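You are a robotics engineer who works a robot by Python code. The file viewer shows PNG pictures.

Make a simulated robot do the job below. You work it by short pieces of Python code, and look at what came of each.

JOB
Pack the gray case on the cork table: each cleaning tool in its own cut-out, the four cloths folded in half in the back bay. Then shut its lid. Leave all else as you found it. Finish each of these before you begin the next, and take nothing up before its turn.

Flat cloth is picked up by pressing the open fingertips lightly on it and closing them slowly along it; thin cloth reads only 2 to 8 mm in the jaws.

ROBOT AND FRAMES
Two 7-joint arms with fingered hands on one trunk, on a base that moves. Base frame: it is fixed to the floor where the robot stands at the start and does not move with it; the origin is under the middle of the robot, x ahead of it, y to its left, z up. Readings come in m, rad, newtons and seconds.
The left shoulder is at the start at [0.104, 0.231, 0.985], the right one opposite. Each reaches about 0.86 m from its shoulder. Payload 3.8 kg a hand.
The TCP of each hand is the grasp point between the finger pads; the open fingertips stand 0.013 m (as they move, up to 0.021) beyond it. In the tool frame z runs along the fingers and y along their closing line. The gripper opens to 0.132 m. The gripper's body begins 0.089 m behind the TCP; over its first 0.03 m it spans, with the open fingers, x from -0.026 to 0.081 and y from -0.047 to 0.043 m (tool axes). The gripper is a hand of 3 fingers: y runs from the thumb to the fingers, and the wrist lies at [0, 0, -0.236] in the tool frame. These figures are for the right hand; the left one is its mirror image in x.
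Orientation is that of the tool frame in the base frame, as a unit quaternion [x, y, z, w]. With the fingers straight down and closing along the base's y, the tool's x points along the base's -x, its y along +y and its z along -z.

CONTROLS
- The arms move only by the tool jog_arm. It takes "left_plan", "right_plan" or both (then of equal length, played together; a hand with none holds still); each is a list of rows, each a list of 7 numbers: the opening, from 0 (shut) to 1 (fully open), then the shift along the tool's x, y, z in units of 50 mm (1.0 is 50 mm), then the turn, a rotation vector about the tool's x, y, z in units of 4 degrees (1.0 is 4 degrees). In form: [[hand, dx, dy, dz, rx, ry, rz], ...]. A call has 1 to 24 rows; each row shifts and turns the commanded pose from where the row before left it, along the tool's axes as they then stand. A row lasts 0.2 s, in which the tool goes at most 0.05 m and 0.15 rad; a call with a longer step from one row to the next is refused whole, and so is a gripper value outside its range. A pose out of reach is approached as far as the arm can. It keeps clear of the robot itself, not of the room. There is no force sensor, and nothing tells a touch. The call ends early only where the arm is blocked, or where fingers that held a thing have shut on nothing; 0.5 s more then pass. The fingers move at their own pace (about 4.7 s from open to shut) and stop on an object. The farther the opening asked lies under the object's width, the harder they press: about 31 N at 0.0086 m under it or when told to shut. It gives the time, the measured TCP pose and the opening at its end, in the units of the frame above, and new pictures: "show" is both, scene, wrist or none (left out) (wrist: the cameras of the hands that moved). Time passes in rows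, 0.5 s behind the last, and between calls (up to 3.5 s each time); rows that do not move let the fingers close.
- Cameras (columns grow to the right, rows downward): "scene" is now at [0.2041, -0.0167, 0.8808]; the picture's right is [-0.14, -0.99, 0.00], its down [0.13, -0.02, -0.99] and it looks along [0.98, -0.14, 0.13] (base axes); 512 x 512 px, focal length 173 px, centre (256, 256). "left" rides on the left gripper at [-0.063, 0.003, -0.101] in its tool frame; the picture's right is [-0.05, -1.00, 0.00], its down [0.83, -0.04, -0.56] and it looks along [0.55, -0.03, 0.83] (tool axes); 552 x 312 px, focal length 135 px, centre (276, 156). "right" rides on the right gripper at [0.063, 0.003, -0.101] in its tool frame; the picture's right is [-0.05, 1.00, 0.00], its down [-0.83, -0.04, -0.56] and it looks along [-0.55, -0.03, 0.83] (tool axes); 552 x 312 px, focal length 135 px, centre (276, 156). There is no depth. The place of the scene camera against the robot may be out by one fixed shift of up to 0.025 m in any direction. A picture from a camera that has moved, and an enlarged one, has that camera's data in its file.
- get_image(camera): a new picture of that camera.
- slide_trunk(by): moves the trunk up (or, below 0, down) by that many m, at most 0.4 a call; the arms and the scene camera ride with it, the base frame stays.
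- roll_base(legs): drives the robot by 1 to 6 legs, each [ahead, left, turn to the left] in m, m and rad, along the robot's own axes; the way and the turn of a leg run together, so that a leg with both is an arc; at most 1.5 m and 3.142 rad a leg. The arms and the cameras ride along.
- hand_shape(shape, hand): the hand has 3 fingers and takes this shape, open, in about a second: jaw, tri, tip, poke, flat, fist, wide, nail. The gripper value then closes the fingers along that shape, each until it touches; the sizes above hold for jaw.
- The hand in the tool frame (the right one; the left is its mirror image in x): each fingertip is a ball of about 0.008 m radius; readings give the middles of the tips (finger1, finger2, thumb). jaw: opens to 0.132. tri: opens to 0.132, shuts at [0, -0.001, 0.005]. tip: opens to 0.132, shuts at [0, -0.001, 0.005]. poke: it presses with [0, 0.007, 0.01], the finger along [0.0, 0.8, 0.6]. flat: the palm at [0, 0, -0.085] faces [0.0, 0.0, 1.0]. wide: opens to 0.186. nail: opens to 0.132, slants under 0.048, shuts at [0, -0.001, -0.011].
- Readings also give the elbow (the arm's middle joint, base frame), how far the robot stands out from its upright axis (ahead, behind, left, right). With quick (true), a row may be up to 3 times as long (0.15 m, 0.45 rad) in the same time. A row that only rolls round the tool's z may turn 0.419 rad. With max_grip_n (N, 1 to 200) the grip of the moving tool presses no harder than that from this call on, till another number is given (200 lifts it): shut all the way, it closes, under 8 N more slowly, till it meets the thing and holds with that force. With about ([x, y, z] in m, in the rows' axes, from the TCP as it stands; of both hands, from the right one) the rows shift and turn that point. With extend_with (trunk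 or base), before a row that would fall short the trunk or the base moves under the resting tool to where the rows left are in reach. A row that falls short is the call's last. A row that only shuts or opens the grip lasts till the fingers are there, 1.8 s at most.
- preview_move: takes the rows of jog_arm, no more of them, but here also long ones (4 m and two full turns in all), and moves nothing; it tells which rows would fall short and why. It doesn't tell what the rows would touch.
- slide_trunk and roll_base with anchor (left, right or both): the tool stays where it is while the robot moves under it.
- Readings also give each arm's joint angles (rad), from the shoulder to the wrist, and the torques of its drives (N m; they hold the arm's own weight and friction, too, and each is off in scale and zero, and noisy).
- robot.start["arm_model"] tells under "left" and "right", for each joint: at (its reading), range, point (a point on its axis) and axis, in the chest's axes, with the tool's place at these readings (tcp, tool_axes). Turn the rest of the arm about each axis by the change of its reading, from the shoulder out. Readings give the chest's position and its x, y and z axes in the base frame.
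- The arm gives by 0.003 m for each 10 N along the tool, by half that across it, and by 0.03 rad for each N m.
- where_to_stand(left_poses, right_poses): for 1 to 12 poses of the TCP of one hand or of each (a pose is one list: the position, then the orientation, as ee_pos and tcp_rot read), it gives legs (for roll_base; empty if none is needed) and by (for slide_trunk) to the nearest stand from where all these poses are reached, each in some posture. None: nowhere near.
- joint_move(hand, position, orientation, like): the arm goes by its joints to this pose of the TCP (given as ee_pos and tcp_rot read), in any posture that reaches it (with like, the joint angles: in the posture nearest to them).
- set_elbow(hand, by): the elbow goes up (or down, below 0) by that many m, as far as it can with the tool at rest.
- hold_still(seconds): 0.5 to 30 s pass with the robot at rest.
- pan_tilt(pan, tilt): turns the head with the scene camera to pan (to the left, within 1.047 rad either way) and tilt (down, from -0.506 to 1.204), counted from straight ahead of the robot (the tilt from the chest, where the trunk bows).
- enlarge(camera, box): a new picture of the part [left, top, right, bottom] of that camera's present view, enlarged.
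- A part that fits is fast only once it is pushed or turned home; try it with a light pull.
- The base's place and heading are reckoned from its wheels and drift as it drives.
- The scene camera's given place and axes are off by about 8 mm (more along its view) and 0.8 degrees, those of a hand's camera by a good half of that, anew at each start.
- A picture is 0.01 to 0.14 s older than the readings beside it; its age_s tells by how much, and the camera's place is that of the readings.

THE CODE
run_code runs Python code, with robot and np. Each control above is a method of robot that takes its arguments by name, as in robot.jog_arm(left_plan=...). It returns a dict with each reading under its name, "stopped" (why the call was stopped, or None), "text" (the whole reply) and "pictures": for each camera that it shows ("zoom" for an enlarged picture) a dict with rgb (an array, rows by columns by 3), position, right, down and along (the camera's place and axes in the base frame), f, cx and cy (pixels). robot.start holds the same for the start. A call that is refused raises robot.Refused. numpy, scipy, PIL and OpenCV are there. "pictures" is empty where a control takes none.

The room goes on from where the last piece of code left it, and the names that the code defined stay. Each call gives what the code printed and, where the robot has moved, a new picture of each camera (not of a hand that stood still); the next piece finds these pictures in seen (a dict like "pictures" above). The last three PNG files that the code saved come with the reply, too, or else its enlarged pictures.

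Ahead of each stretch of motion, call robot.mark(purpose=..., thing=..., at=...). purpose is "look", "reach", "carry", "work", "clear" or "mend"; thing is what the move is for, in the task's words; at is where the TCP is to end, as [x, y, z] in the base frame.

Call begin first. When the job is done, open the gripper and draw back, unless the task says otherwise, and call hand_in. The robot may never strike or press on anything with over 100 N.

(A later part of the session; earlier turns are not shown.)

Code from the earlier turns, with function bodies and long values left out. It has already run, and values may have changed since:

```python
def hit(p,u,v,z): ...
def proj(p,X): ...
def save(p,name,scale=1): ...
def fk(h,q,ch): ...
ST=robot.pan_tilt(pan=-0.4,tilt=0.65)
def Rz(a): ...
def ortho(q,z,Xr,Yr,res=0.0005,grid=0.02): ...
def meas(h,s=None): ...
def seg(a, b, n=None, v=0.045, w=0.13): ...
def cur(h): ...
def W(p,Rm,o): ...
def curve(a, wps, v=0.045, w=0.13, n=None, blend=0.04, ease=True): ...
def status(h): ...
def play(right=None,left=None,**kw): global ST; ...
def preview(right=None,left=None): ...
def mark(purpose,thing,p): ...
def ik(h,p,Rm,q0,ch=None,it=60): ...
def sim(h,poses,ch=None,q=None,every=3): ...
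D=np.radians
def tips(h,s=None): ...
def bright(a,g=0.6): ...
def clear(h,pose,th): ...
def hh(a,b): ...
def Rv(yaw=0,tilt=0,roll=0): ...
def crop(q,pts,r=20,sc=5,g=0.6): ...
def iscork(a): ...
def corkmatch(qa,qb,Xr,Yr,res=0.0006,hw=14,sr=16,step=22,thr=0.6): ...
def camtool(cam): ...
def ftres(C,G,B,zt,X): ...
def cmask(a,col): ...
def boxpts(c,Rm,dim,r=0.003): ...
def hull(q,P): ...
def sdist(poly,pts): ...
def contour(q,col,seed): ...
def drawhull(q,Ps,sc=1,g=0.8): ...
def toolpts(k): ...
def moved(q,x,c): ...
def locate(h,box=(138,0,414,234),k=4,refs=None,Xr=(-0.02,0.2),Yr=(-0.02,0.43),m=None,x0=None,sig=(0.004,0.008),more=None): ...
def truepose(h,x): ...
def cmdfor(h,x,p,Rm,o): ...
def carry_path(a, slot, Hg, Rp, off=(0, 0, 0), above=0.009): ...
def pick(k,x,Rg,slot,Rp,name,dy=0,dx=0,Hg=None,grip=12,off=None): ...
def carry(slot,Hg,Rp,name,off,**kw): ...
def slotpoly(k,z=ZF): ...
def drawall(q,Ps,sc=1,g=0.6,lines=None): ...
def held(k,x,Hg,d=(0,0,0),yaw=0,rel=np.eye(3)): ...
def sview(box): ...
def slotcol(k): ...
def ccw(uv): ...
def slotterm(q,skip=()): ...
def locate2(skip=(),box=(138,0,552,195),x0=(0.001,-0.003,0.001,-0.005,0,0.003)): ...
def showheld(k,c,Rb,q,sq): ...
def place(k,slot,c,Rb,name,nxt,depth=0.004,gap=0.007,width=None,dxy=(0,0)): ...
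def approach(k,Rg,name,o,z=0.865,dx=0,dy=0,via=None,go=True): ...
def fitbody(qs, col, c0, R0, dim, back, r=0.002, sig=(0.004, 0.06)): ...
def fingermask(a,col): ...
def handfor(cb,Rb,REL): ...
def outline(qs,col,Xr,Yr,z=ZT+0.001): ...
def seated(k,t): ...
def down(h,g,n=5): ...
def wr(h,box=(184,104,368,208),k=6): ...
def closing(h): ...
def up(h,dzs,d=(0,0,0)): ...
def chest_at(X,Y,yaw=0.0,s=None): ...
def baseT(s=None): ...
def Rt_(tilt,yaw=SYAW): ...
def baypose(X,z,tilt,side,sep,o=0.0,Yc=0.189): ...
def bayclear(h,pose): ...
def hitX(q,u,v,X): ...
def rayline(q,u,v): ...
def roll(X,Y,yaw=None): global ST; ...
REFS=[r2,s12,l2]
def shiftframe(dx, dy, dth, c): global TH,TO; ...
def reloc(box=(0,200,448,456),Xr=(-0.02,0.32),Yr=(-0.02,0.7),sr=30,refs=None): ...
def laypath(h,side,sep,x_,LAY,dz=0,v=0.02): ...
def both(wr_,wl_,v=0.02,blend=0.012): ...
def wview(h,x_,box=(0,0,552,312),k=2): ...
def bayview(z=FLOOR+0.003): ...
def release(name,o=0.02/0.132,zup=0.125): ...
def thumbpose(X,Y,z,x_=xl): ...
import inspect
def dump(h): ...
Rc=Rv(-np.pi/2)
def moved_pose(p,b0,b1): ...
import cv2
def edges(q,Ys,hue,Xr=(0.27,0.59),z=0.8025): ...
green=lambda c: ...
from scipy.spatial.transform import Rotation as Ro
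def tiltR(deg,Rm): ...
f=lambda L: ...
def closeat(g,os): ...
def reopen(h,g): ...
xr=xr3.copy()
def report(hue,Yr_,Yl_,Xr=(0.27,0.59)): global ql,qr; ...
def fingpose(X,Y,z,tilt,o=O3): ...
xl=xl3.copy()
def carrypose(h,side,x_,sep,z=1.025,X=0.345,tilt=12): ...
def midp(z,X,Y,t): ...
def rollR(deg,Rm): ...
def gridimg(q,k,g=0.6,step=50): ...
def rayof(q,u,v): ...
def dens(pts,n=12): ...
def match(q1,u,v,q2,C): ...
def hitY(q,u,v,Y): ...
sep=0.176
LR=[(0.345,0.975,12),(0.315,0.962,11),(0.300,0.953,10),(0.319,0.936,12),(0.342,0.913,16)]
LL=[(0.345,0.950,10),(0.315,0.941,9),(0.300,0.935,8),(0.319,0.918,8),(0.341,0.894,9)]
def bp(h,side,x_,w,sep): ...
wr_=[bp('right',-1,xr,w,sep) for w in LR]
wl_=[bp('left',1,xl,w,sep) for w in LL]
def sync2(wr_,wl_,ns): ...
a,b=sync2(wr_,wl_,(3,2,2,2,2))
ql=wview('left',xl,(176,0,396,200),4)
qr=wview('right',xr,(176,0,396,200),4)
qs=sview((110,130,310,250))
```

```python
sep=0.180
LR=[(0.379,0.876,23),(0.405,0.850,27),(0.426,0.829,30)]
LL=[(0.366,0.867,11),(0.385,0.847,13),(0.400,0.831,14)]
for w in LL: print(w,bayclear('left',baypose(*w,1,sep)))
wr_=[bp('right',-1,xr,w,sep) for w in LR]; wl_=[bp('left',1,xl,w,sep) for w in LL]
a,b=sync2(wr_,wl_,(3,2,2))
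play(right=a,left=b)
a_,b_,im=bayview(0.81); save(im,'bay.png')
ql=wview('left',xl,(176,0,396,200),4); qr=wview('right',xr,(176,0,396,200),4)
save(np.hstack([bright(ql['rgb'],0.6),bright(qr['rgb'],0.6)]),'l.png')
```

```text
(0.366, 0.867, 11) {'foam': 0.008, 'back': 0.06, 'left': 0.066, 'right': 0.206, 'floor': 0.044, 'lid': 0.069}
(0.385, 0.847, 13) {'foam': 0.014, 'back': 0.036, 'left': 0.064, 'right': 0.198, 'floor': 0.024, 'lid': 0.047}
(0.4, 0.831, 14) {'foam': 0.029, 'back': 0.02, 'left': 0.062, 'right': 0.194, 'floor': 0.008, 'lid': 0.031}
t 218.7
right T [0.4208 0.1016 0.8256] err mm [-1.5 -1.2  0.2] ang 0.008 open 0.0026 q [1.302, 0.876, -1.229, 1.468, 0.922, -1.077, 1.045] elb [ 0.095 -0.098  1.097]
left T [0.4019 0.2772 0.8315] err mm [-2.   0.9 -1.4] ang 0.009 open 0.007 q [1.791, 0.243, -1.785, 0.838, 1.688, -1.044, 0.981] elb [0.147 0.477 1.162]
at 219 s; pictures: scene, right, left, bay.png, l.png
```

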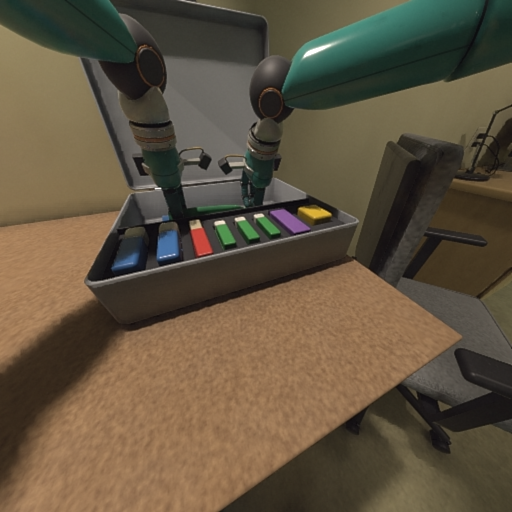

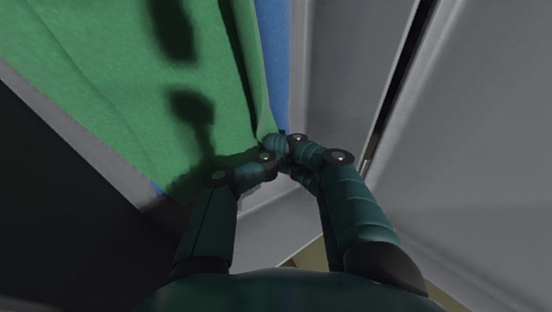

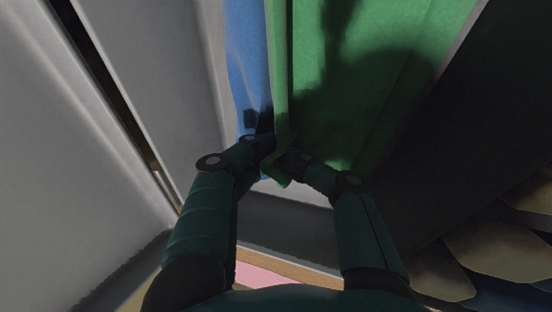

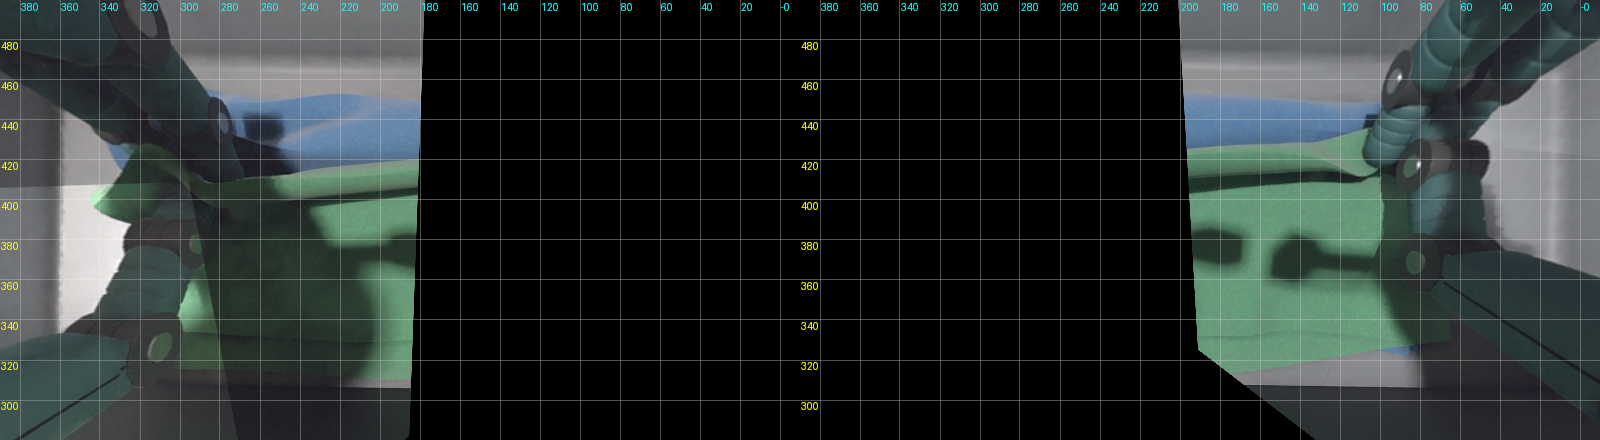

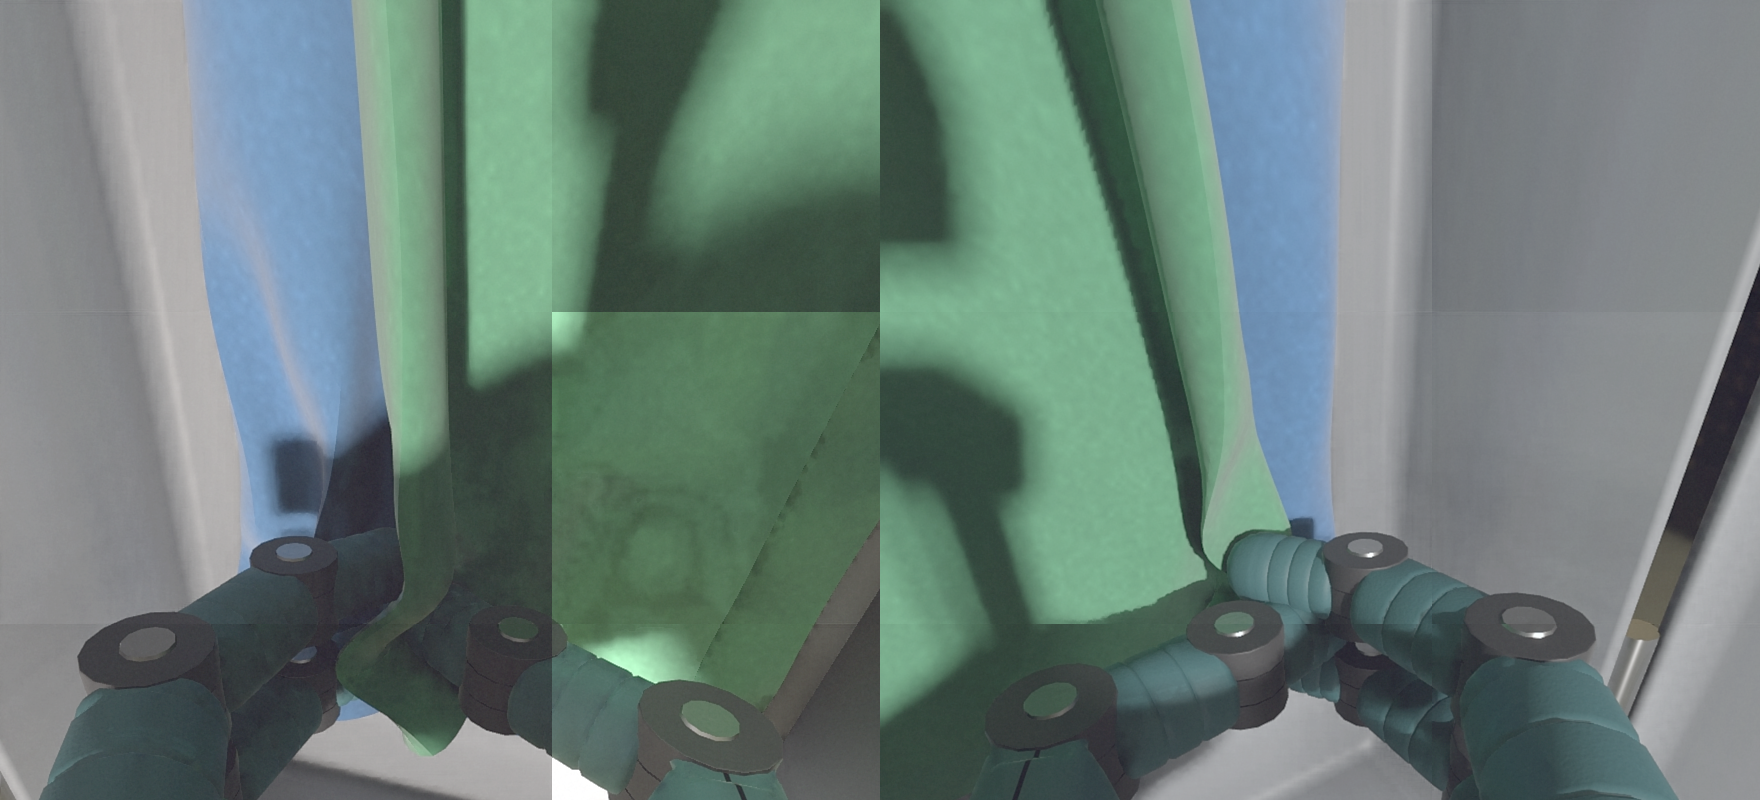

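```python
def thumbp(X,z,tilt,o,side,sep):
    p=baypose(0.4,0.85,tilt,side,sep,o/0.132); th=p[0]+p[1]@np.array([0,-0.009-o/2,0.004])
    return baypose(0.4+X-th[0],0.85+z-th[2],tilt,side,sep,o/0.132)
def tocmd(p,x_): return W(p[0]-x_[:3],Ro.from_rotvec(-x_[3:]).as_matrix()@p[1],p[2])
print(np.round(tips('left')+xl[:3],4),np.round(tips('right')+xr[:3],4))
SL=[(0.391,0.828,15,0.015),(0.391,0.828,17,0.015),(0.393,0.829,21,0.015),(0.401,0.831,26,0.015),(0.412,0.833,30,0.015),(0.419,0.838,30,0.015)]
SR=[(0.414,0.822,30,0.015),(0.414,0.822,30,0.015),(0.415,0.824,30,0.015),(0.418,0.828,30,0.015),(0.421,0.833,30,0.015),(0.421,0.840,30,0.015)]
PL=[thumbp(*w,1,sep) for w in SL]; PR=[thumbp(*w,-1,sep) for w in SR]
for p in PL: print(np.round(p[0],3),bayclear('left',p))
for p in PR: print(np.round(p[0],3),bayclear('right',p))
```

```text
[[0.4081 0.2676 0.8279]
 [0.4063 0.2911 0.8285]
 [0.3951 0.2804 0.8285]] [[0.4178 0.1098 0.829 ]
 [0.4207 0.0857 0.8291]
 [0.4243 0.0972 0.8362]]
[0.406 0.279 0.836] {'foam': 0.031, 'back': 0.015, 'left': 0.062, 'right': 0.195, 'floor': 0.011, 'lid': 0.026}
[0.406 0.279 0.837] {'foam': 0.03, 'back': 0.017, 'left': 0.062, 'right': 0.195, 'floor': 0.011, 'lid': 0.028}
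[0.407 0.279 0.839] {'foam': 0.03, 'back': 0.02, 'left': 0.063, 'right': 0.195, 'floor': 0.012, 'lid': 0.031}
[0.414 0.279 0.842] {'foam': 0.035, 'back': 0.019, 'left': 0.064, 'right': 0.195, 'floor': 0.014, 'lid': 0.03}
[0.424 0.279 0.845] {'foam': 0.041, 'back': 0.011, 'left': 0.064, 'right': 0.195, 'floor': 0.016, 'lid': 0.021}
[0.431 0.279 0.85 ] {'foam': 0.05, 'back': 0.004, 'left': 0.064, 'right': 0.196, 'floor': 0.021, 'lid': 0.014}
[0.426 0.099 0.834] {'foam': 0.038, 'back': 0.006, 'left': 0.191, 'right': 0.064, 'floor': 0.005, 'lid': 0.021}
[0.426 0.099 0.834] {'foam': 0.038, 'back': 0.006, 'left': 0.191, 'right': 0.064, 'floor': 0.005, 'lid': 0.021}
[0.427 0.099 0.836] {'foam': 0.04, 'back': 0.005, 'left': 0.191, 'right': 0.064, 'floor': 0.007, 'lid': 0.02}
[0.43  0.099 0.84 ] {'foam': 0.045, 'back': 0.002, 'left': 0.192, 'right': 0.065, 'floor': 0.011, 'lid': 0.016}
[0.433 0.099 0.845] {'foam': 0.05, 'back': -0.001, 'left': 0.194, 'right': 0.066, 'floor': 0.016, 'lid': 0.012}
[0.433 0.099 0.852] {'foam': 0.055, 'back': -0.001, 'left': 0.196, 'right': 0.066, 'floor': 0.023, 'lid': 0.013}
at 219 s; pictures: none, as the robot has not moved
```

```python
SL=[(0.391,0.828,15,0.015),(0.391,0.828,17,0.015),(0.393,0.829,21,0.015),(0.401,0.831,26,0.015),(0.411,0.833,30,0.015),(0.417,0.839,30,0.015)]
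SR=[(0.412,0.822,30,0.015),(0.412,0.822,30,0.015),(0.413,0.823,30,0.015),(0.415,0.826,30,0.015),(0.416,0.831,30,0.015),(0.416,0.839,30,0.015)]
b=[tocmd(thumbp(*w,1,sep),xl) for w in SL]; a=[tocmd(thumbp(*w,-1,sep),xr) for w in SR]
O3=0.036/0.132
def outp(last,side,x_):
    return curve(last,[W(last[0]+np.array([-0.006,0,0.04]),last[1],last[2]),tocmd(baypose(0.382,0.953,8,side,0.194,O3),x_)],n=6,blend=0.03)
a+=outp(a[-1],-1,xr); b+=outp(b[-1],1,xl)
mark('clear','green cloth',a[-1][0])
play(right=a,left=b)
a_,b_,im=bayview(0.811); save(im,'bay.png')
qs=sview((140,175,300,245)); save(bright(qs['rgb'],0.6),'s0.png',1.5)
```

```text
t 221.7
right T [0.3769 0.0958 0.9494] err mm [-1.4  0.  -0. ] ang 0.004 open 0.0358 q [1.527, 0.915, -1.114, 1.36, 1.435, -1.538, 0.78] elb [ 0.112 -0.088  1.168]
left T [0.3845 0.2842 0.9532] err mm [-1.5  0.9 -1.7] ang 0.006 open 0.0349 q [1.967, 0.368, -1.689, 0.935, 1.841, -1.283, 0.922] elb [0.146 0.498 1.235]
at 222 s; pictures: scene, right, left, bay.png, s0.png
```

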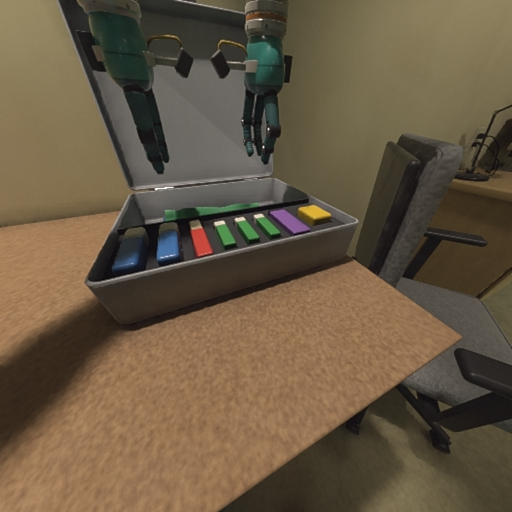

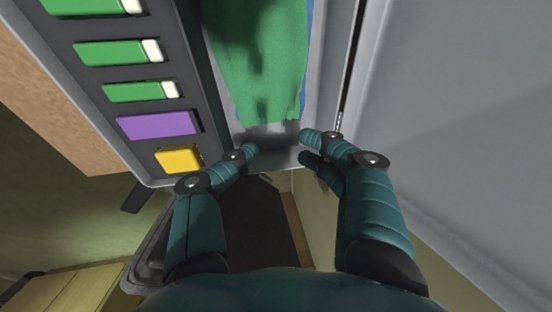

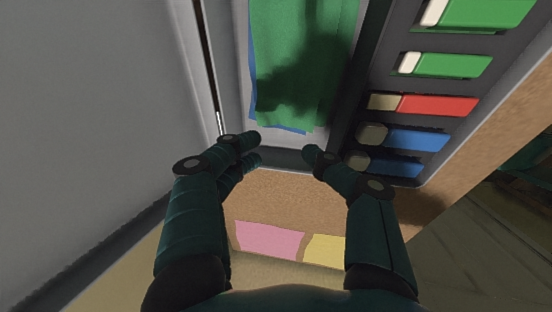

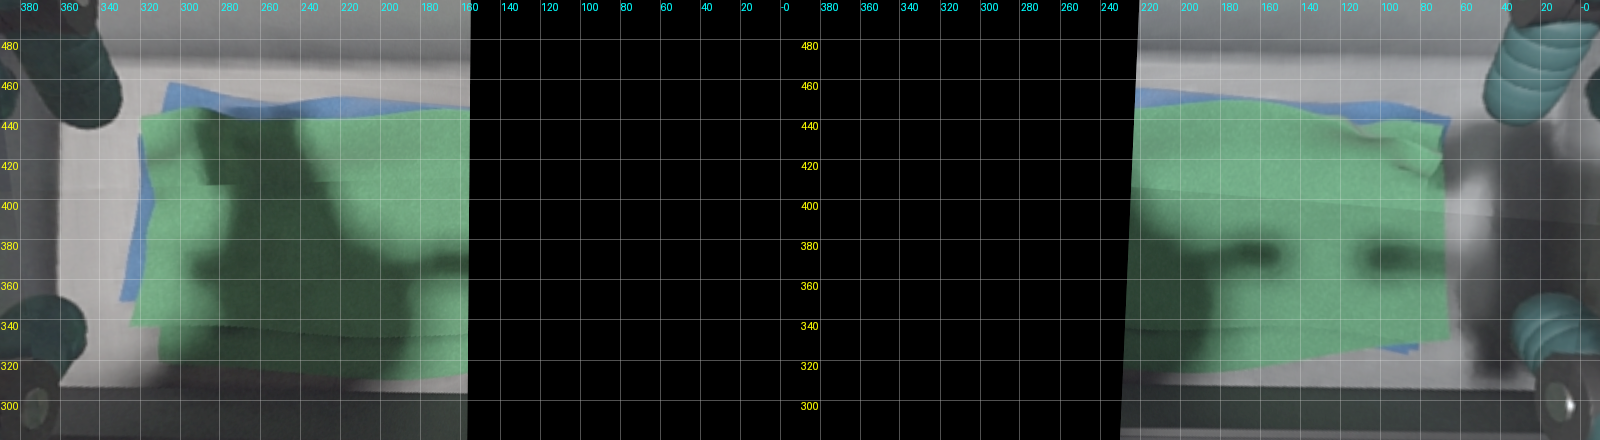

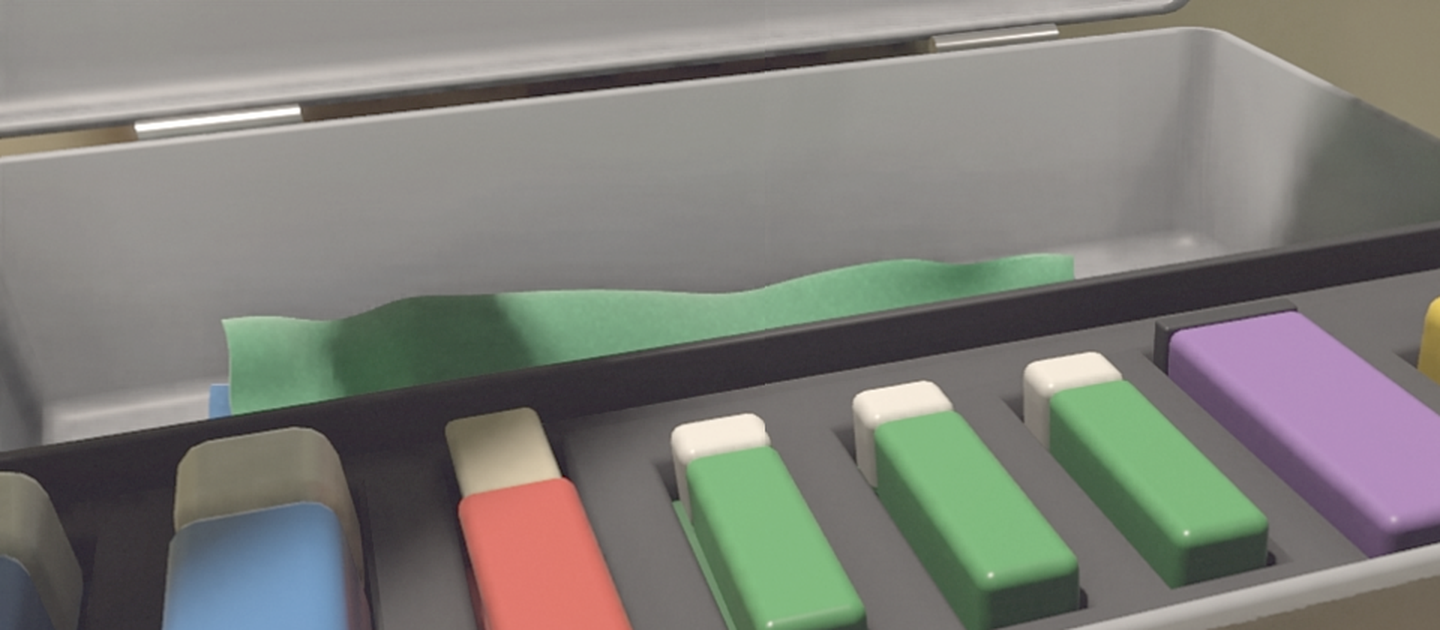

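```python
for u,v,X in ((225,320,0.435),(420,298,0.44),(720,293,0.44),(900,260,0.44),(1070,257,0.435)):
    print(np.round(hitX(qs,u/1.5,v/1.5,X),4))
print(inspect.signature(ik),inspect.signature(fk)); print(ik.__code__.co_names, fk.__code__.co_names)
q0=np.array(ST['left_joint angles']); out=fk('left',q0) if 'ch' not in inspect.signature(fk).parameters or inspect.signature(fk).parameters['ch'].default is None else None
print(out)
```

```text
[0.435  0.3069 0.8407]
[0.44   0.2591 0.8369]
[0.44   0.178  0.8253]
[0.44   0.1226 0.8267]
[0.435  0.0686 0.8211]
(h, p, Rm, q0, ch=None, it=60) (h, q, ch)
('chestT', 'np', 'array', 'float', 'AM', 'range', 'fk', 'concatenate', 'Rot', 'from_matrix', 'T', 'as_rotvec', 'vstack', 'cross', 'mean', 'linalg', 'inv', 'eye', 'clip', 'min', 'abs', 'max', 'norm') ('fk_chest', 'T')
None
at 222 s; pictures: none, as the robot has not moved
```

```python
ch=chest_at(*baseT())
o=fk('left',q0,ch); print([np.shape(e) for e in o])
o2=ik('left',meas('left')[0],meas('left')[1],q0,ch); print(o2)
print(o)
```

```text
[(3,), (3, 3), (7, 3), (7, 3)]
(array([ 1.9594,  0.3687, -1.6729,  0.9347,  1.8262, -1.2924,  0.9237]), np.float64(2.294136914008171e-06), array([[-0.195 ,  0.4794,  1.1638],
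       [-0.1709,  0.54  ,  1.1862],
       [-0.0759,  0.5355,  1.2037],
       [ 0.1466,  0.4976,  1.2335],
       [ 0.2271,  0.4392,  1.226 ],
       [ 0.3493,  0.2826,  1.1869],
       [ 0.3575,  0.283 ,  1.1325]]))
(array([0.3849, 0.284 , 0.9535]), array([[ 0.014 ,  0.9885,  0.1509],
       [ 0.9999, -0.0151,  0.0061],
       [ 0.0083,  0.1509, -0.9886]]), array([[-0.195 ,  0.4794,  1.1638],
       [-0.171 ,  0.54  ,  1.1863],
       [-0.076 ,  0.5352,  1.2045],
       [ 0.1462,  0.4969,  1.2353],
       [ 0.2267,  0.4386,  1.2275],
       [ 0.3493,  0.2826,  1.1871],
       [ 0.3576,  0.2829,  1.1327]]), array([[-0.0617, -0.9553, -0.289 ],
       [-0.1935, -0.2726,  0.9425],
       [-0.9811,  0.049 , -0.1874],
       [ 0.1916,  0.3841, -0.9032],
       [-0.6049,  0.771 ,  0.1995],
       [-0.7961, -0.5921, -0.1251],
       [-0.1509, -0.0061,  0.9885]]))
at 222 s; pictures: none, as the robot has not moved
```

```python
def track(h,b1,goal,n=5,q=None,b0=None):
    ch=chest_at(*b1); b0=b0 or baseT()
    a=moved_pose(cur(h),b0,b1); q=np.array(ST[h+'_joint angles']) if q is None else q
    mx=-9;em=0
    for p in seg(a,goal,n=n):
        q,e,P=ik(h,p[0],p[1],q,ch,it=12); mx=max(mx,P[3][1])
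    q,e,P=ik(h,goal[0],goal[1],q,ch,it=25)
    return q,e,P,max(mx,P[3][1])
def search(pr,pl,Xs,Ys,yaws,lean=4,leanr=0):
    res=[]
    gl=W(pl,rollR(lean,Rc),0); gr=W(pr,rollR(leanr,Rc),0)
    for X in Xs:
        for Y in Ys:
            for yw in yaws:
                b1=(X,Y,D(yw)); Rr=Rz(D(yw))
                shl=np.array([X,Y,0])+Rr@np.array([0.04,0.235,1.186]); shr=np.array([X,Y,0])+Rr@np.array([0.04,-0.235,1.186])
                dl=np.linalg.norm(gl[0]-0.236*gl[1][:,2]-shl); dr_=np.linalg.norm(gr[0]-0.236*gr[1][:,2]-shr)
                if max(dl,dr_)>0.625: continue
                ql_,el,Pl,my=track('left',b1,gl); qr_,er,Pr,_=track('right',b1,gr)
                res.append((X,Y,yw,round(dl,3),round(dr_,3),round(el,4),round(er,4),round(ql_[3],2),round(qr_[3],2),round(my,3),np.round(Pl[3],2).tolist(),np.round(qr_,2).tolist()))
    return res
print(rollR(4,Rc)[:,2])
res=search([0.146,0.712,0.8135],[0.150,0.897,0.8135],(-0.38,-0.34,-0.30,-0.26),(0.40,0.44,0.48,0.52),(10,20,30))
for r_ in sorted(res,key=lambda r:r[9])[:22]: print(*r_)
```

```text
[ 0.      0.0698 -0.9976]
-0.3 0.4 30 0.607 0.592 0.0 0.0 0.66 0.84 0.822 [-0.13, 0.82, 1.13] [1.57, 0.2, -1.29, 0.84, 1.39, -1.41, 1.48]
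-0.34 0.48 30 0.615 0.55 0.0 0.0 0.53 1.18 0.856 [-0.14, 0.85, 1.13] [1.48, 0.49, -1.29, 1.18, 1.38, -1.42, 1.52]
-0.38 0.48 20 0.612 0.615 0.0 0.0 0.59 0.55 0.863 [-0.14, 0.86, 1.13] [1.61, 0.1, -1.27, 0.55, 1.41, -1.4, 1.11]
-0.3 0.44 30 0.591 0.559 0.0 0.0 0.84 1.12 0.867 [-0.13, 0.87, 1.14] [1.52, 0.36, -1.3, 1.12, 1.37, -1.42, 1.59]
-0.26 0.4 30 0.573 0.573 0.0 0.0 1.01 1.01 0.867 [-0.13, 0.87, 1.16] [1.56, 0.22, -1.31, 1.01, 1.37, -1.42, 1.63]
-0.34 0.44 20 0.587 0.619 0.0 0.0 0.88 0.45 0.878 [-0.13, 0.88, 1.15] [1.64, -0.03, -1.28, 0.45, 1.42, -1.39, 1.15]
-0.34 0.52 30 0.605 0.521 0.0 0.0 0.69 1.36 0.891 [-0.14, 0.89, 1.14] [1.44, 0.62, -1.29, 1.36, 1.37, -1.42, 1.57]
-0.38 0.52 20 0.602 0.587 0.0 0.0 0.72 0.89 0.898 [-0.14, 0.9, 1.14] [1.54, 0.3, -1.29, 0.89, 1.4, -1.41, 1.25]
-0.26 0.4 20 0.533 0.609 0.0 0.0 1.29 0.63 0.903 [-0.12, 0.9, 1.18] [1.65, -0.09, -1.32, 0.63, 1.41, -1.4, 1.4]
-0.3 0.48 30 0.578 0.527 0.0 0.0 0.96 1.33 0.904 [-0.13, 0.9, 1.15] [1.48, 0.5, -1.31, 1.33, 1.36, -1.43, 1.66]
-0.26 0.44 30 0.556 0.539 0.0 0.0 1.14 1.25 0.904 [-0.13, 0.9, 1.16] [1.51, 0.36, -1.32, 1.25, 1.36, -1.43, 1.72]
-0.3 0.44 20 0.551 0.597 0.0 0.0 1.17 0.79 0.913 [-0.12, 0.91, 1.17] [1.6, 0.07, -1.31, 0.79, 1.39, -1.41, 1.39]
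-0.34 0.48 20 0.575 0.589 0.0 0.0 1.0 0.87 0.914 [-0.13, 0.91, 1.16] [1.57, 0.2, -1.3, 0.87, 1.39, -1.41, 1.33]
-0.3 0.52 30 0.567 0.496 0.0 0.0 1.05 1.5 0.937 [-0.12, 0.94, 1.16] [1.44, 0.62, -1.31, 1.5, 1.35, -1.42, 1.7]
-0.26 0.44 20 0.516 0.575 0.0 0.0 1.39 0.99 0.937 [-0.11, 0.94, 1.18] [1.59, 0.11, -1.33, 0.99, 1.37, -1.42, 1.55]
-0.26 0.48 30 0.541 0.506 0.0 0.0 1.23 1.45 0.938 [-0.12, 0.94, 1.17] [1.47, 0.49, -1.32, 1.45, 1.34, -1.44, 1.79]
-0.34 0.52 20 0.564 0.56 0.0 0.0 1.07 1.11 0.945 [-0.12, 0.94, 1.16] [1.52, 0.36, -1.31, 1.11, 1.38, -1.42, 1.41]
-0.3 0.48 20 0.538 0.565 0.0 0.0 1.26 1.07 0.946 [-0.12, 0.95, 1.17] [1.55, 0.24, -1.32, 1.07, 1.37, -1.42, 1.5]
-0.26 0.44 10 0.478 0.609 0.0 0.0 1.59 0.63 0.957 [-0.1, 0.96, 1.2] [1.68, -0.18, -1.34, 0.63, 1.42, -1.39, 1.32]
-0.26 0.52 30 0.53 0.473 0.0 0.0 1.31 1.62 0.968 [-0.11, 0.97, 1.17] [1.43, 0.6, -1.32, 1.62, 1.33, -1.44, 1.83]
-0.26 0.48 20 0.501 0.543 0.0 0.0 1.47 1.23 0.969 [-0.1, 0.97, 1.19] [1.54, 0.26, -1.34, 1.23, 1.36, -1.43, 1.64]
-0.3 0.48 10 0.499 0.601 0.0 0.0 1.49 0.74 0.971 [-0.1, 0.97, 1.19] [1.63, -0.04, -1.32, 0.74, 1.39, -1.41, 1.29]
at 222 s; pictures: none, as the robot has not moved
```

```python
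SY=(-0.29,0.40,D(30))
mark('reach','yellow cloth',[0.146,0.712,0.8135])
roll(*SY)
reloc(box=(0,200,448,456),Xr=(-0.02,0.45),Yr=(0.1,0.69))
status('left'); status('right')
ql=wview('left',xl,(0,100,552,312),3); save(bright(ql['rgb'],0.7),'l.png')
qs=sview((0,150,256,406)); save(bright(ortho(qs,0.8025,(-0.02,0.60),(0.55,1.02),0.0006),0.8),'o.png')
```

```text
t 223.9 None base [-0.2932  0.4021  0.498 ] [0.66, 0.28, 0.3, 0.46]
reloc n 192 inl 183 med 0.55 [-2.2  8.7 -0.3  0.9 -0.7 22. ]
reloc n 164 inl 160 med 0.49 [ 0.1 -0.  -0.2  1.2 -0.4 -0.2]
base [-0.2938  0.4062  0.5199]
left T [0.2374 0.6836 0.9532] err mm [-1.7  0.  -1.7] ang 0.006 open 0.0349 q [1.967, 0.368, -1.689, 0.937, 1.841, -1.283, 0.923] elb [-0.075  0.75   1.235]
right T [0.3245 0.5156 0.9501] err mm [-1.2 -0.6 -0. ] ang 0.004 open 0.0358 q [1.527, 0.915, -1.114, 1.361, 1.435, -1.538, 0.782] elb [0.186 0.225 1.168]
at 224 s; pictures: scene, right, left, l.png, o.png
```

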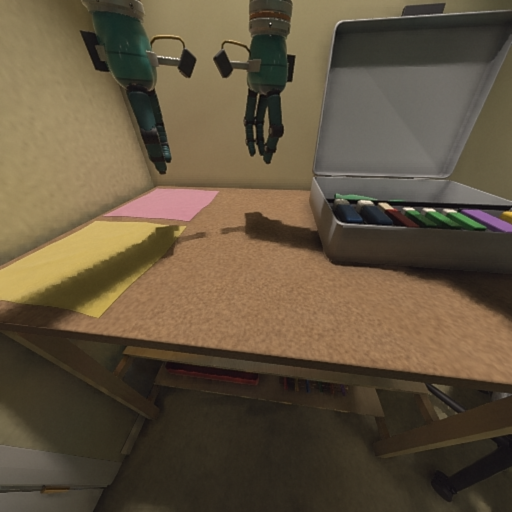

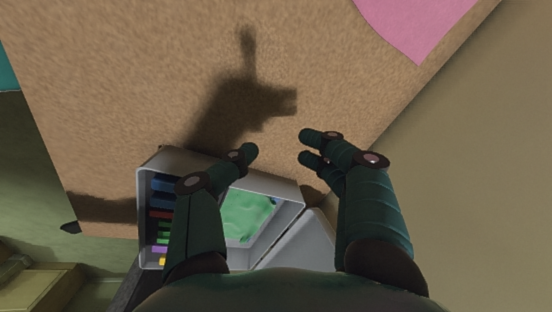

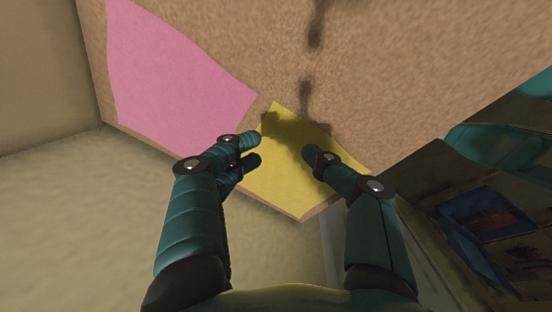

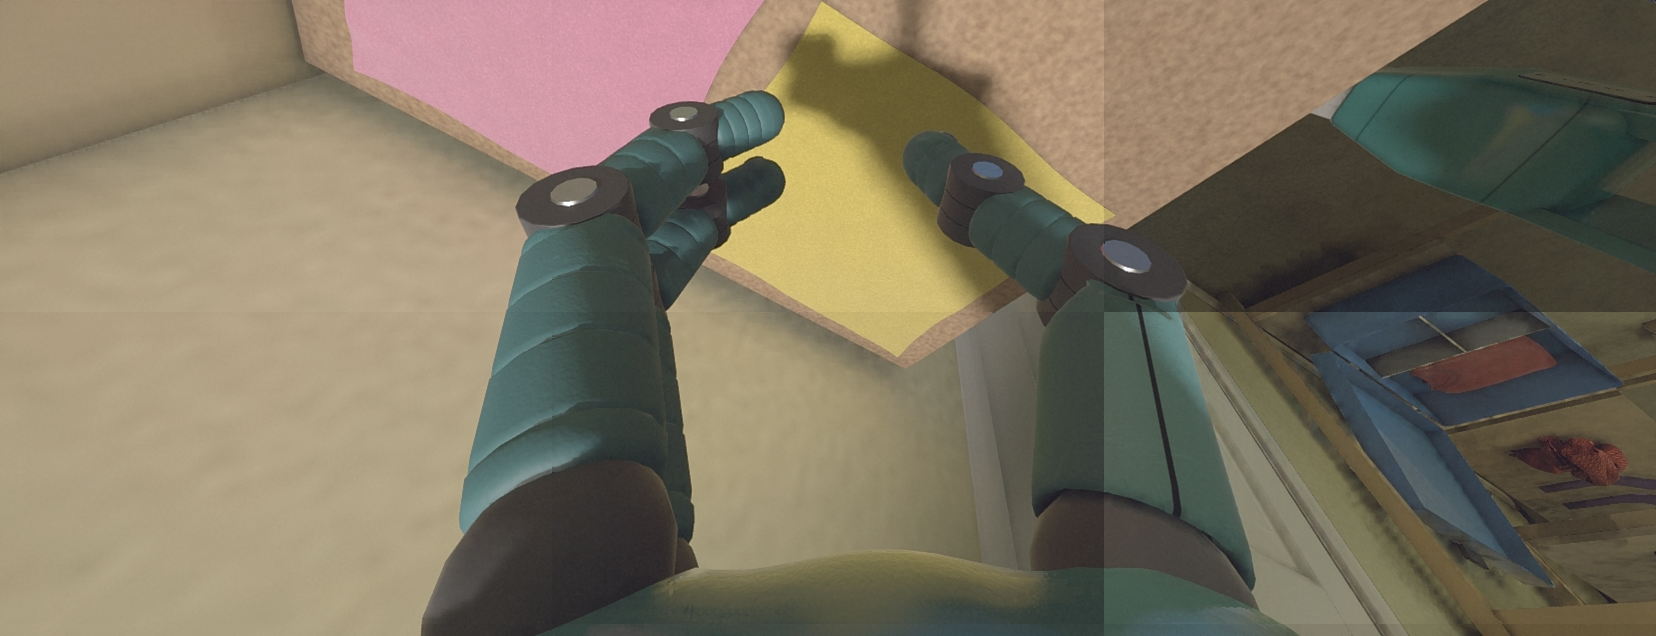

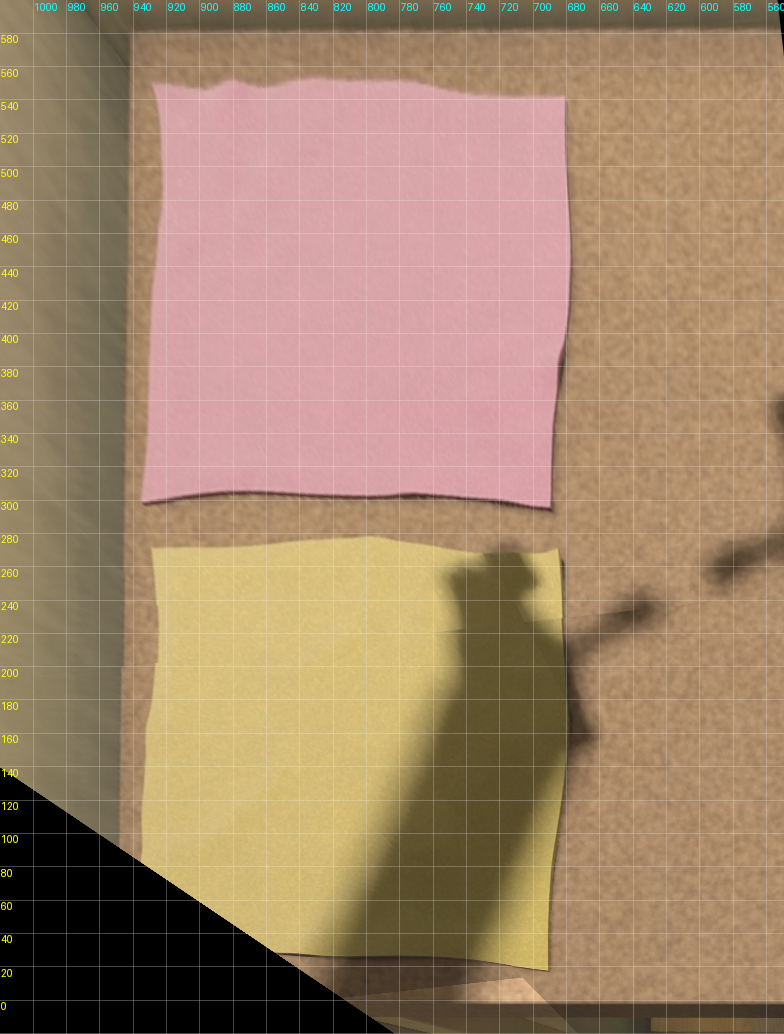

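```python
xl3,_=locate('left',box=(138,0,552,160),k=3,refs=REFS,Xr=(0.0,0.30),Yr=(0.40,0.68),x0=xl)
qL=wview('left',xl3,(0,100,400,312),3); qS=sview((0,60,170,290))
def projN(q,P):
    d=P-q['position']; z=d@q['along']
    return (q['cx']+q['f']*(d@q['right'])/z).astype(np.float32),(q['cy']+q['f']*(d@q['down'])/z).astype(np.float32)
def wallimg(q,Y,Xr=(0.12,0.58),Zr=(0.82,1.0),res=0.001):
    Xs=np.arange(*Xr,res); Zs=np.arange(Zr[1],Zr[0],-res); XX,ZZ=np.meshgrid(Xs,Zs)
    P=np.stack([XX,np.full_like(XX,Y),ZZ],-1); u,v=projN(q,P)
    return cv2.remap(q['rgb'],u,v,cv2.INTER_LINEAR)
def hp(im):
    g=cv2.cvtColor(im,cv2.COLOR_RGB2GRAY).astype(np.float32)+1
    return np.log(cv2.GaussianBlur(g,(0,0),2))-np.log(cv2.GaussianBlur(g,(0,0),10))
for Y in np.arange(0.94,0.995,0.005):
    A_,B_=wallimg(qL,Y),wallimg(qS,Y)
    ok=lambda im:(im[...,0].astype(int)>im[...,2]+12)&(im[...,0]>70)&(im[...,0].astype(int)>=im[...,1]-3)
    m=cv2.erode((ok(A_)&ok(B_)).astype(np.uint8),np.ones((31,31),np.uint8))>0
    a_,b_=hp(A_)[m],hp(B_)[m]
    print(round(Y,3),m.sum(),round(float(np.corrcoef(a_,b_)[0,1]),3))
save(np.vstack([bright(wallimg(qL,0.96),0.9),bright(wallimg(qS,0.96),0.9)]),'w.png',2.5)
```

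```text
few matches 2
0.94 36804 0.438
0.945 37515 0.503
0.95 37273 0.566
0.955 37288 0.768
0.96 37522 0.683
0.965 37333 0.667
0.97 37169 0.697
0.975 36994 0.694
0.98 36857 0.589
0.985 36770 0.425
0.99 36699 0.33
0.995 36597 0.29
at 224 s; pictures: w.png
```

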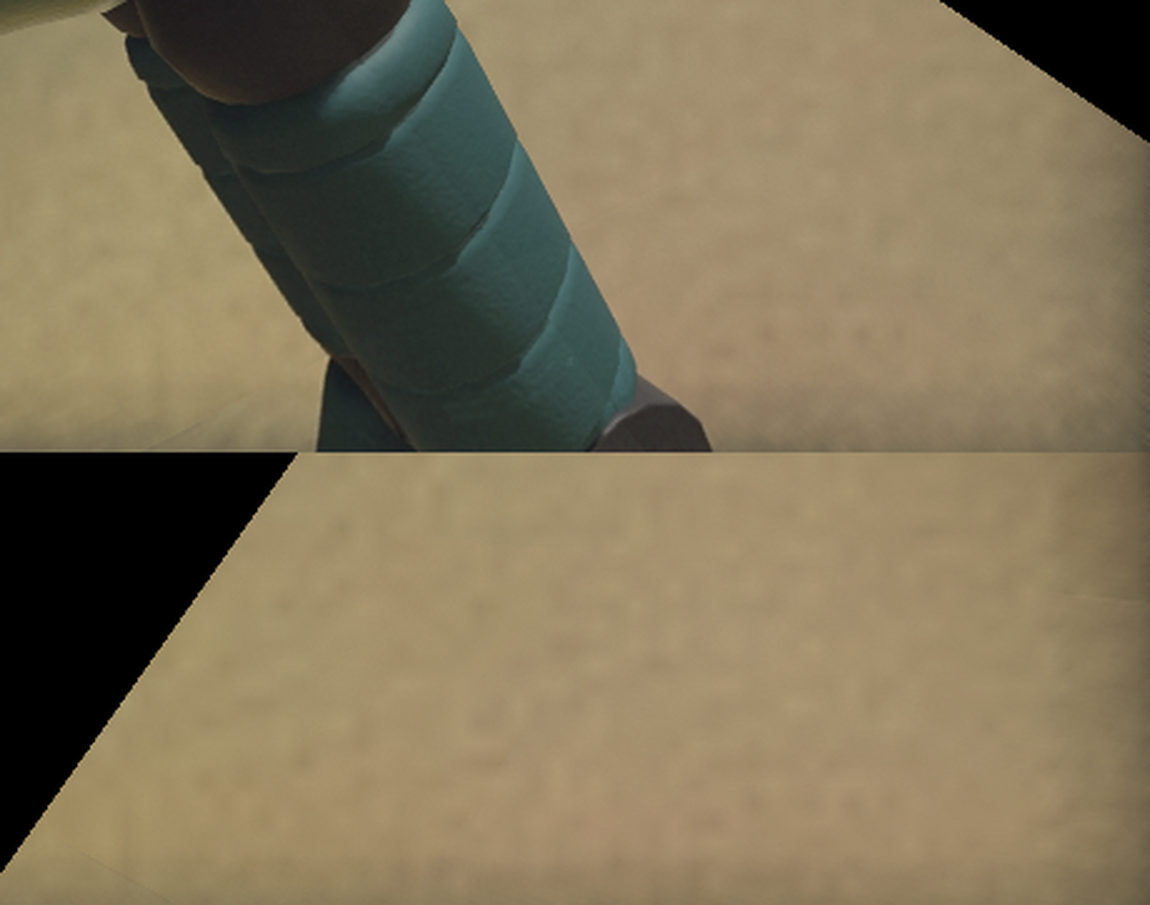

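```python
for Xr_ in ((0.17,0.27),(0.33,0.41),(0.40,0.48),(0.47,0.55)):
    out=[]
    for Y in np.arange(0.94,1.0,0.002):
        Xe=(Xr_[0]-0.02,Xr_[1]+0.02)
        A_,B_=wallimg(qL,Y,Xe,(0.81,1.02)),wallimg(qS,Y,Xe,(0.81,1.02))
        m=cv2.erode((ok(A_)&ok(B_)).astype(np.uint8),np.ones((27,27),np.uint8),borderValue=0,borderType=cv2.BORDER_CONSTANT)>0
        m[-35:]=False
        if m.sum()<500: continue
        out.append((round(float(np.corrcoef(hp(A_)[m],hp(B_)[m])[0,1]),2),round(Y,3),int(m.sum())))
    print(Xr_,sorted(out)[::-1][:4])
```

```text
(0.17, 0.27) [(0.35, np.float64(0.976), 1632), (0.32, np.float64(0.978), 1525), (0.26, np.float64(0.974), 1739), (0.22, np.float64(0.98), 1426)]
(0.33, 0.41) [(0.74, np.float64(0.974), 9564), (0.71, np.float64(0.972), 9569), (0.7, np.float64(0.976), 9561), (0.64, np.float64(0.97), 9567)]
(0.4, 0.48) [(0.65, np.float64(0.972), 14901), (0.64, np.float64(0.974), 14927), (0.61, np.float64(0.97), 14871), (0.59, np.float64(0.976), 14953)]
(0.47, 0.55) [(0.58, np.float64(0.97), 11994), (0.58, np.float64(0.968), 11934), (0.56, np.float64(0.972), 12056), (0.55, np.float64(0.966), 11871)]
at 224 s; pictures: none, as the robot has not moved
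```

```python
qh=sview((200,0,320,120))
pR_,RR_=meas('right')[0]+xr[:3],meas('right')[1]
im=np.ascontiguousarray(bright(qh['rgb'],0.6).astype(np.uint8))
for zz in (-0.08,-0.10,-0.12,-0.14,-0.16,-0.18):
    for xx in (-0.07,-0.06,-0.05,-0.04,0,0.06,0.08,0.10):
        u,v=proj(qh,pR_+RR_@np.array([xx,0,zz]))[:2]; cv2.circle(im,(int(u),int(v)),2,(255,0,0) if xx else (255,255,0),-1)
save(im,'h.png',1.4)
```

```text
at 224 s; pictures: h.png
```

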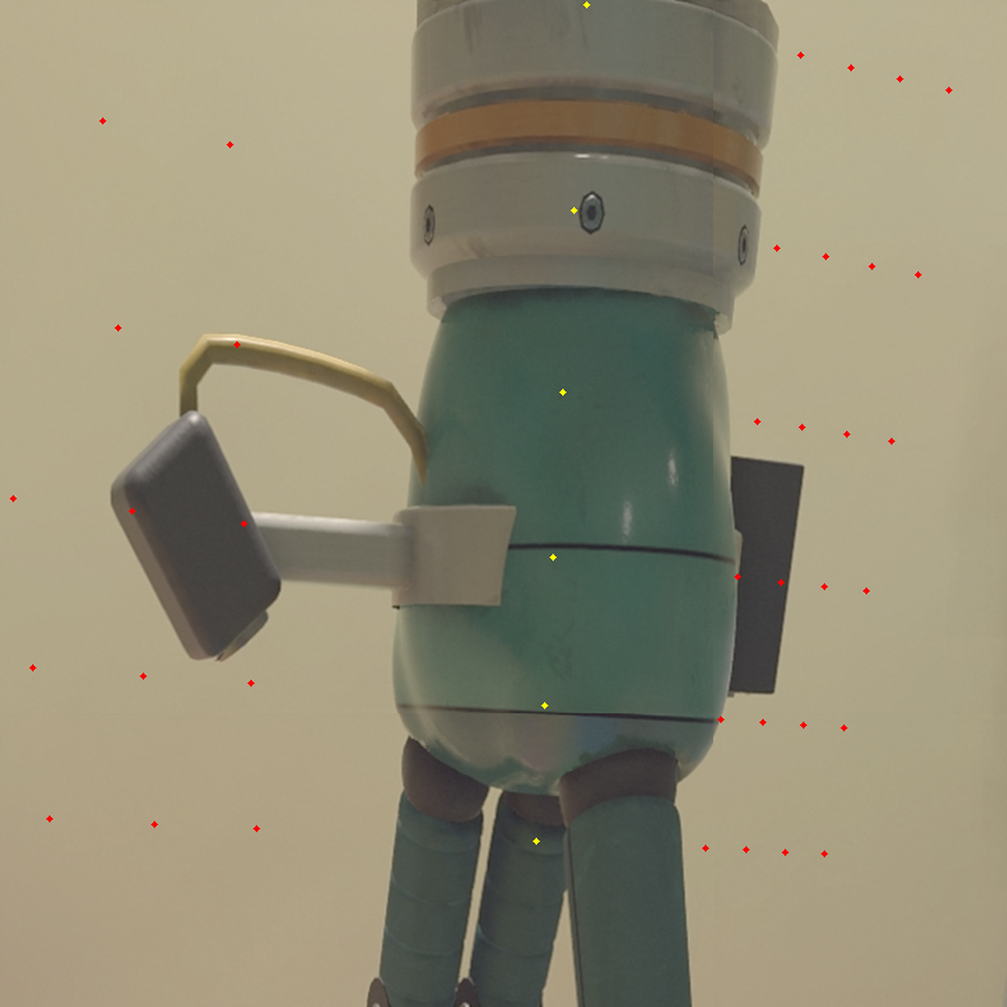

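```python
O3=0.040/0.132
YR=(0.146,0.713); YL=(0.150,0.899)
RR0=tiltR(1.1,Rc); RL0=rollR(0.7,tiltR(0.6,Rc))
eR=tocmd(W([YR[0],YR[1],0.840],RR0,O3),xr); eL=tocmd(W([YL[0],YL[1],0.840],RL0,O3),xl)
mR=W(eR[0]+np.array([0.012,-0.015,0.05]),eR[1],O3); mL=W(eL[0]+np.array([0.006,-0.016,0.05]),eL[1],O3)
a=curve(cur('right'),[mR,eR],n=12,blend=0.04); b=curve(cur('left'),[mL,eL],n=12,blend=0.04)
for p,q in list(zip(a,b)):
    camr=p[0]+p[1]@np.array([0.063,0,-0.115]); caml=q[0]+q[1]@np.array([-0.063,0,-0.115])
    print(np.round(p[0],3),np.round(q[0],3),'cams',round(np.linalg.norm(camr-caml),3))
sim('left',b); sim('right',a)
pv=preview(right=a,left=b)
```

```text
[0.317 0.526 0.947] [0.235 0.695 0.951] cams 0.061
[0.298 0.546 0.94 ] [0.226 0.716 0.944] cams 0.058
[0.28  0.567 0.933] [0.217 0.738 0.937] cams 0.056
[0.261 0.587 0.926] [0.208 0.76  0.93 ] cams 0.055
[0.243 0.607 0.919] [0.199 0.782 0.923] cams 0.054
[0.224 0.627 0.912] [0.19  0.804 0.916] cams 0.053
[0.206 0.647 0.905] [0.181 0.826 0.909] cams 0.053
[0.187 0.667 0.898] [0.172 0.848 0.902] cams 0.054
[0.169 0.687 0.891] [0.163 0.869 0.895] cams 0.054
[0.154 0.704 0.875] [0.157 0.885 0.877] cams 0.053
[0.147 0.713 0.85 ] [0.154 0.893 0.854] cams 0.052
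[0.144 0.717 0.836] [0.152 0.896 0.842] cams 0.052
0 [0.235 0.695 0.951] e 0.0000 [ 1.95  0.4  -1.67  0.95  1.82 -1.28  0.89] elb [-0.08  0.76  1.23] wr [0.2  0.68 1.19]
3 [0.208 0.76  0.93 ] e 0.0000 [ 1.86  0.54 -1.63  1.02  1.78 -1.29  0.63] elb [-0.1   0.81  1.22] wr [0.19 0.75 1.17]
6 [0.181 0.826 0.909] e 0.0000 [ 1.77  0.65 -1.59  1.    1.77 -1.31  0.33] elb [-0.13  0.84  1.2 ] wr [0.17 0.82 1.15]
9 [0.157 0.885 0.877] e 0.0000 [ 1.68  0.69 -1.56  0.91  1.75 -1.31  0.03] elb [-0.14  0.86  1.18] wr [0.15 0.88 1.11]
11 [0.152 0.896 0.842] e 0.0000 [ 1.61  0.67 -1.55  0.85  1.73 -1.27 -0.01] elb [-0.14  0.86  1.15] wr [0.15 0.89 1.08]
0 [0.317 0.526 0.947] e 0.0000 [ 1.54  0.89 -1.14  1.36  1.44 -1.53  0.83] elb [0.19 0.23 1.17] wr [0.29 0.51 1.18]
3 [0.261 0.587 0.926] e 0.0000 [ 1.6   0.73 -1.22  1.34  1.46 -1.52  1.14] elb [0.18 0.29 1.16] wr [0.24 0.58 1.16]
6 [0.206 0.647 0.905] e 0.0000 [ 1.65  0.54 -1.29  1.23  1.48 -1.5   1.4 ] elb [0.16 0.35 1.16] wr [0.2  0.64 1.14]
9 [0.154 0.704 0.875] e 0.0000 [ 1.67  0.33 -1.34  1.04  1.5  -1.46  1.58] elb [0.12 0.41 1.15] wr [0.15 0.7  1.11]
11 [0.144 0.717 0.836] e 0.0000 [ 1.64  0.24 -1.38  0.95  1.49 -1.4   1.56] elb [0.11 0.42 1.13] wr [0.14 0.72 1.07]
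every row is in reach
left fingertips at the last pose, as now bent (base frame): [[0.683, 0.428, 0.836], [0.68, 0.452, 0.837], [0.629, 0.433, 0.837]]
right fingertips at the last pose, as now bent (base frame): [[0.694, 0.271, 0.832], [0.697, 0.248, 0.832], [0.643, 0.253, 0.832]]
at 224 s; pictures: scene
```

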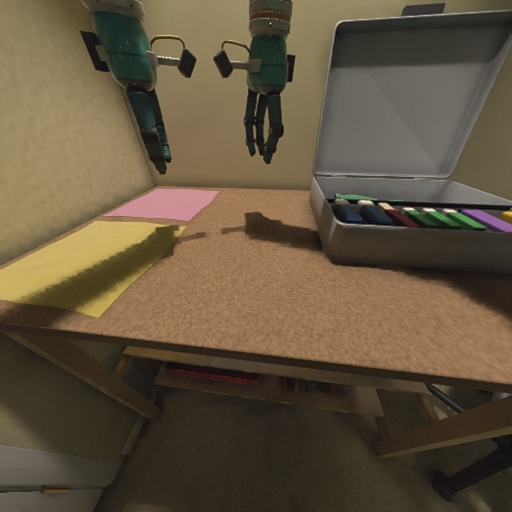

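```python
mark('reach','yellow cloth',[YR[0],YR[1],0.8135])
play(right=a,left=b)
yellow=lambda c:(c[:,2]<c[:,1]*0.62)&(c[:,1]>c[:,0]*0.85)&(c[:,0]>70)
qr=wview('right',xr,(0,0,552,200),3); ql=wview('left',xl,(0,0,552,200),3)
o1=bright(ortho(ql,0.8025,(-0.01,0.31),(0.79,0.98),0.0004),0.7)
o2=bright(ortho(qr,0.8025,(-0.01,0.31),(0.65,0.83),0.0004),0.7)
save(np.hstack([o1,o2]),'g.png',1.3)
print(f(edges(qr,[0.70,0.713,0.725,0.74],yellow,(-0.01,0.29)))); print(f(edges(ql,[0.87,0.887,0.899,0.911],yellow,(-0.01,0.29))))
for h,x_ in (('right',xr),('left',xl)): print(h,np.round(tips(h)+x_[:3],4).tolist(),ST[h+'_fingertips'])
```

```text
t 226.7
right T [0.1429 0.7165 0.8366] err mm [-0.9 -0.2  0.2] ang 0.006 open 0.0397 q [1.562, 0.215, -1.211, 0.939, 1.325, -1.492, 1.545] elb [0.104 0.422 1.104]
left T [0.1506 0.897  0.8418] err mm [-1.8  0.7 -0.1] ang 0.004 open 0.0387 q [1.649, 0.667, -1.649, 0.848, 1.812, -1.237, -0.024] elb [-0.139  0.854  1.162]
[(0.7, 0.0144, 0.2666, 0.1405), (0.713, 0.0164, 0.2668, 0.1416), (0.725, 0.0182, 0.267, 0.1426), (0.74, 0.0204, 0.2674, 0.1439)]
[(0.87, 0.0302, 0.2758, 0.153), (0.887, 0.03, 0.2748, 0.1524), (0.899, 0.0292, 0.2742, 0.1517), (0.911, 0.0286, 0.274, 0.1513)]
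right [[0.1732, 0.7243, 0.8347], [0.173, 0.7009, 0.8357], [0.1159, 0.7131, 0.8356]] [[0.0116, 0.0281, 0.0056], [-0.0118, 0.0279, 0.0046], [0.0002, -0.0292, 0.0045]]
left [[0.1762, 0.8877, 0.835], [0.1755, 0.9123, 0.8364], [0.12, 0.9001, 0.8358]] [[-0.0122, 0.0278, 0.0052], [0.0124, 0.0273, 0.0043], [0.0004, -0.0283, 0.0035]]
at 227 s; pictures: scene, right, left, g.png
```

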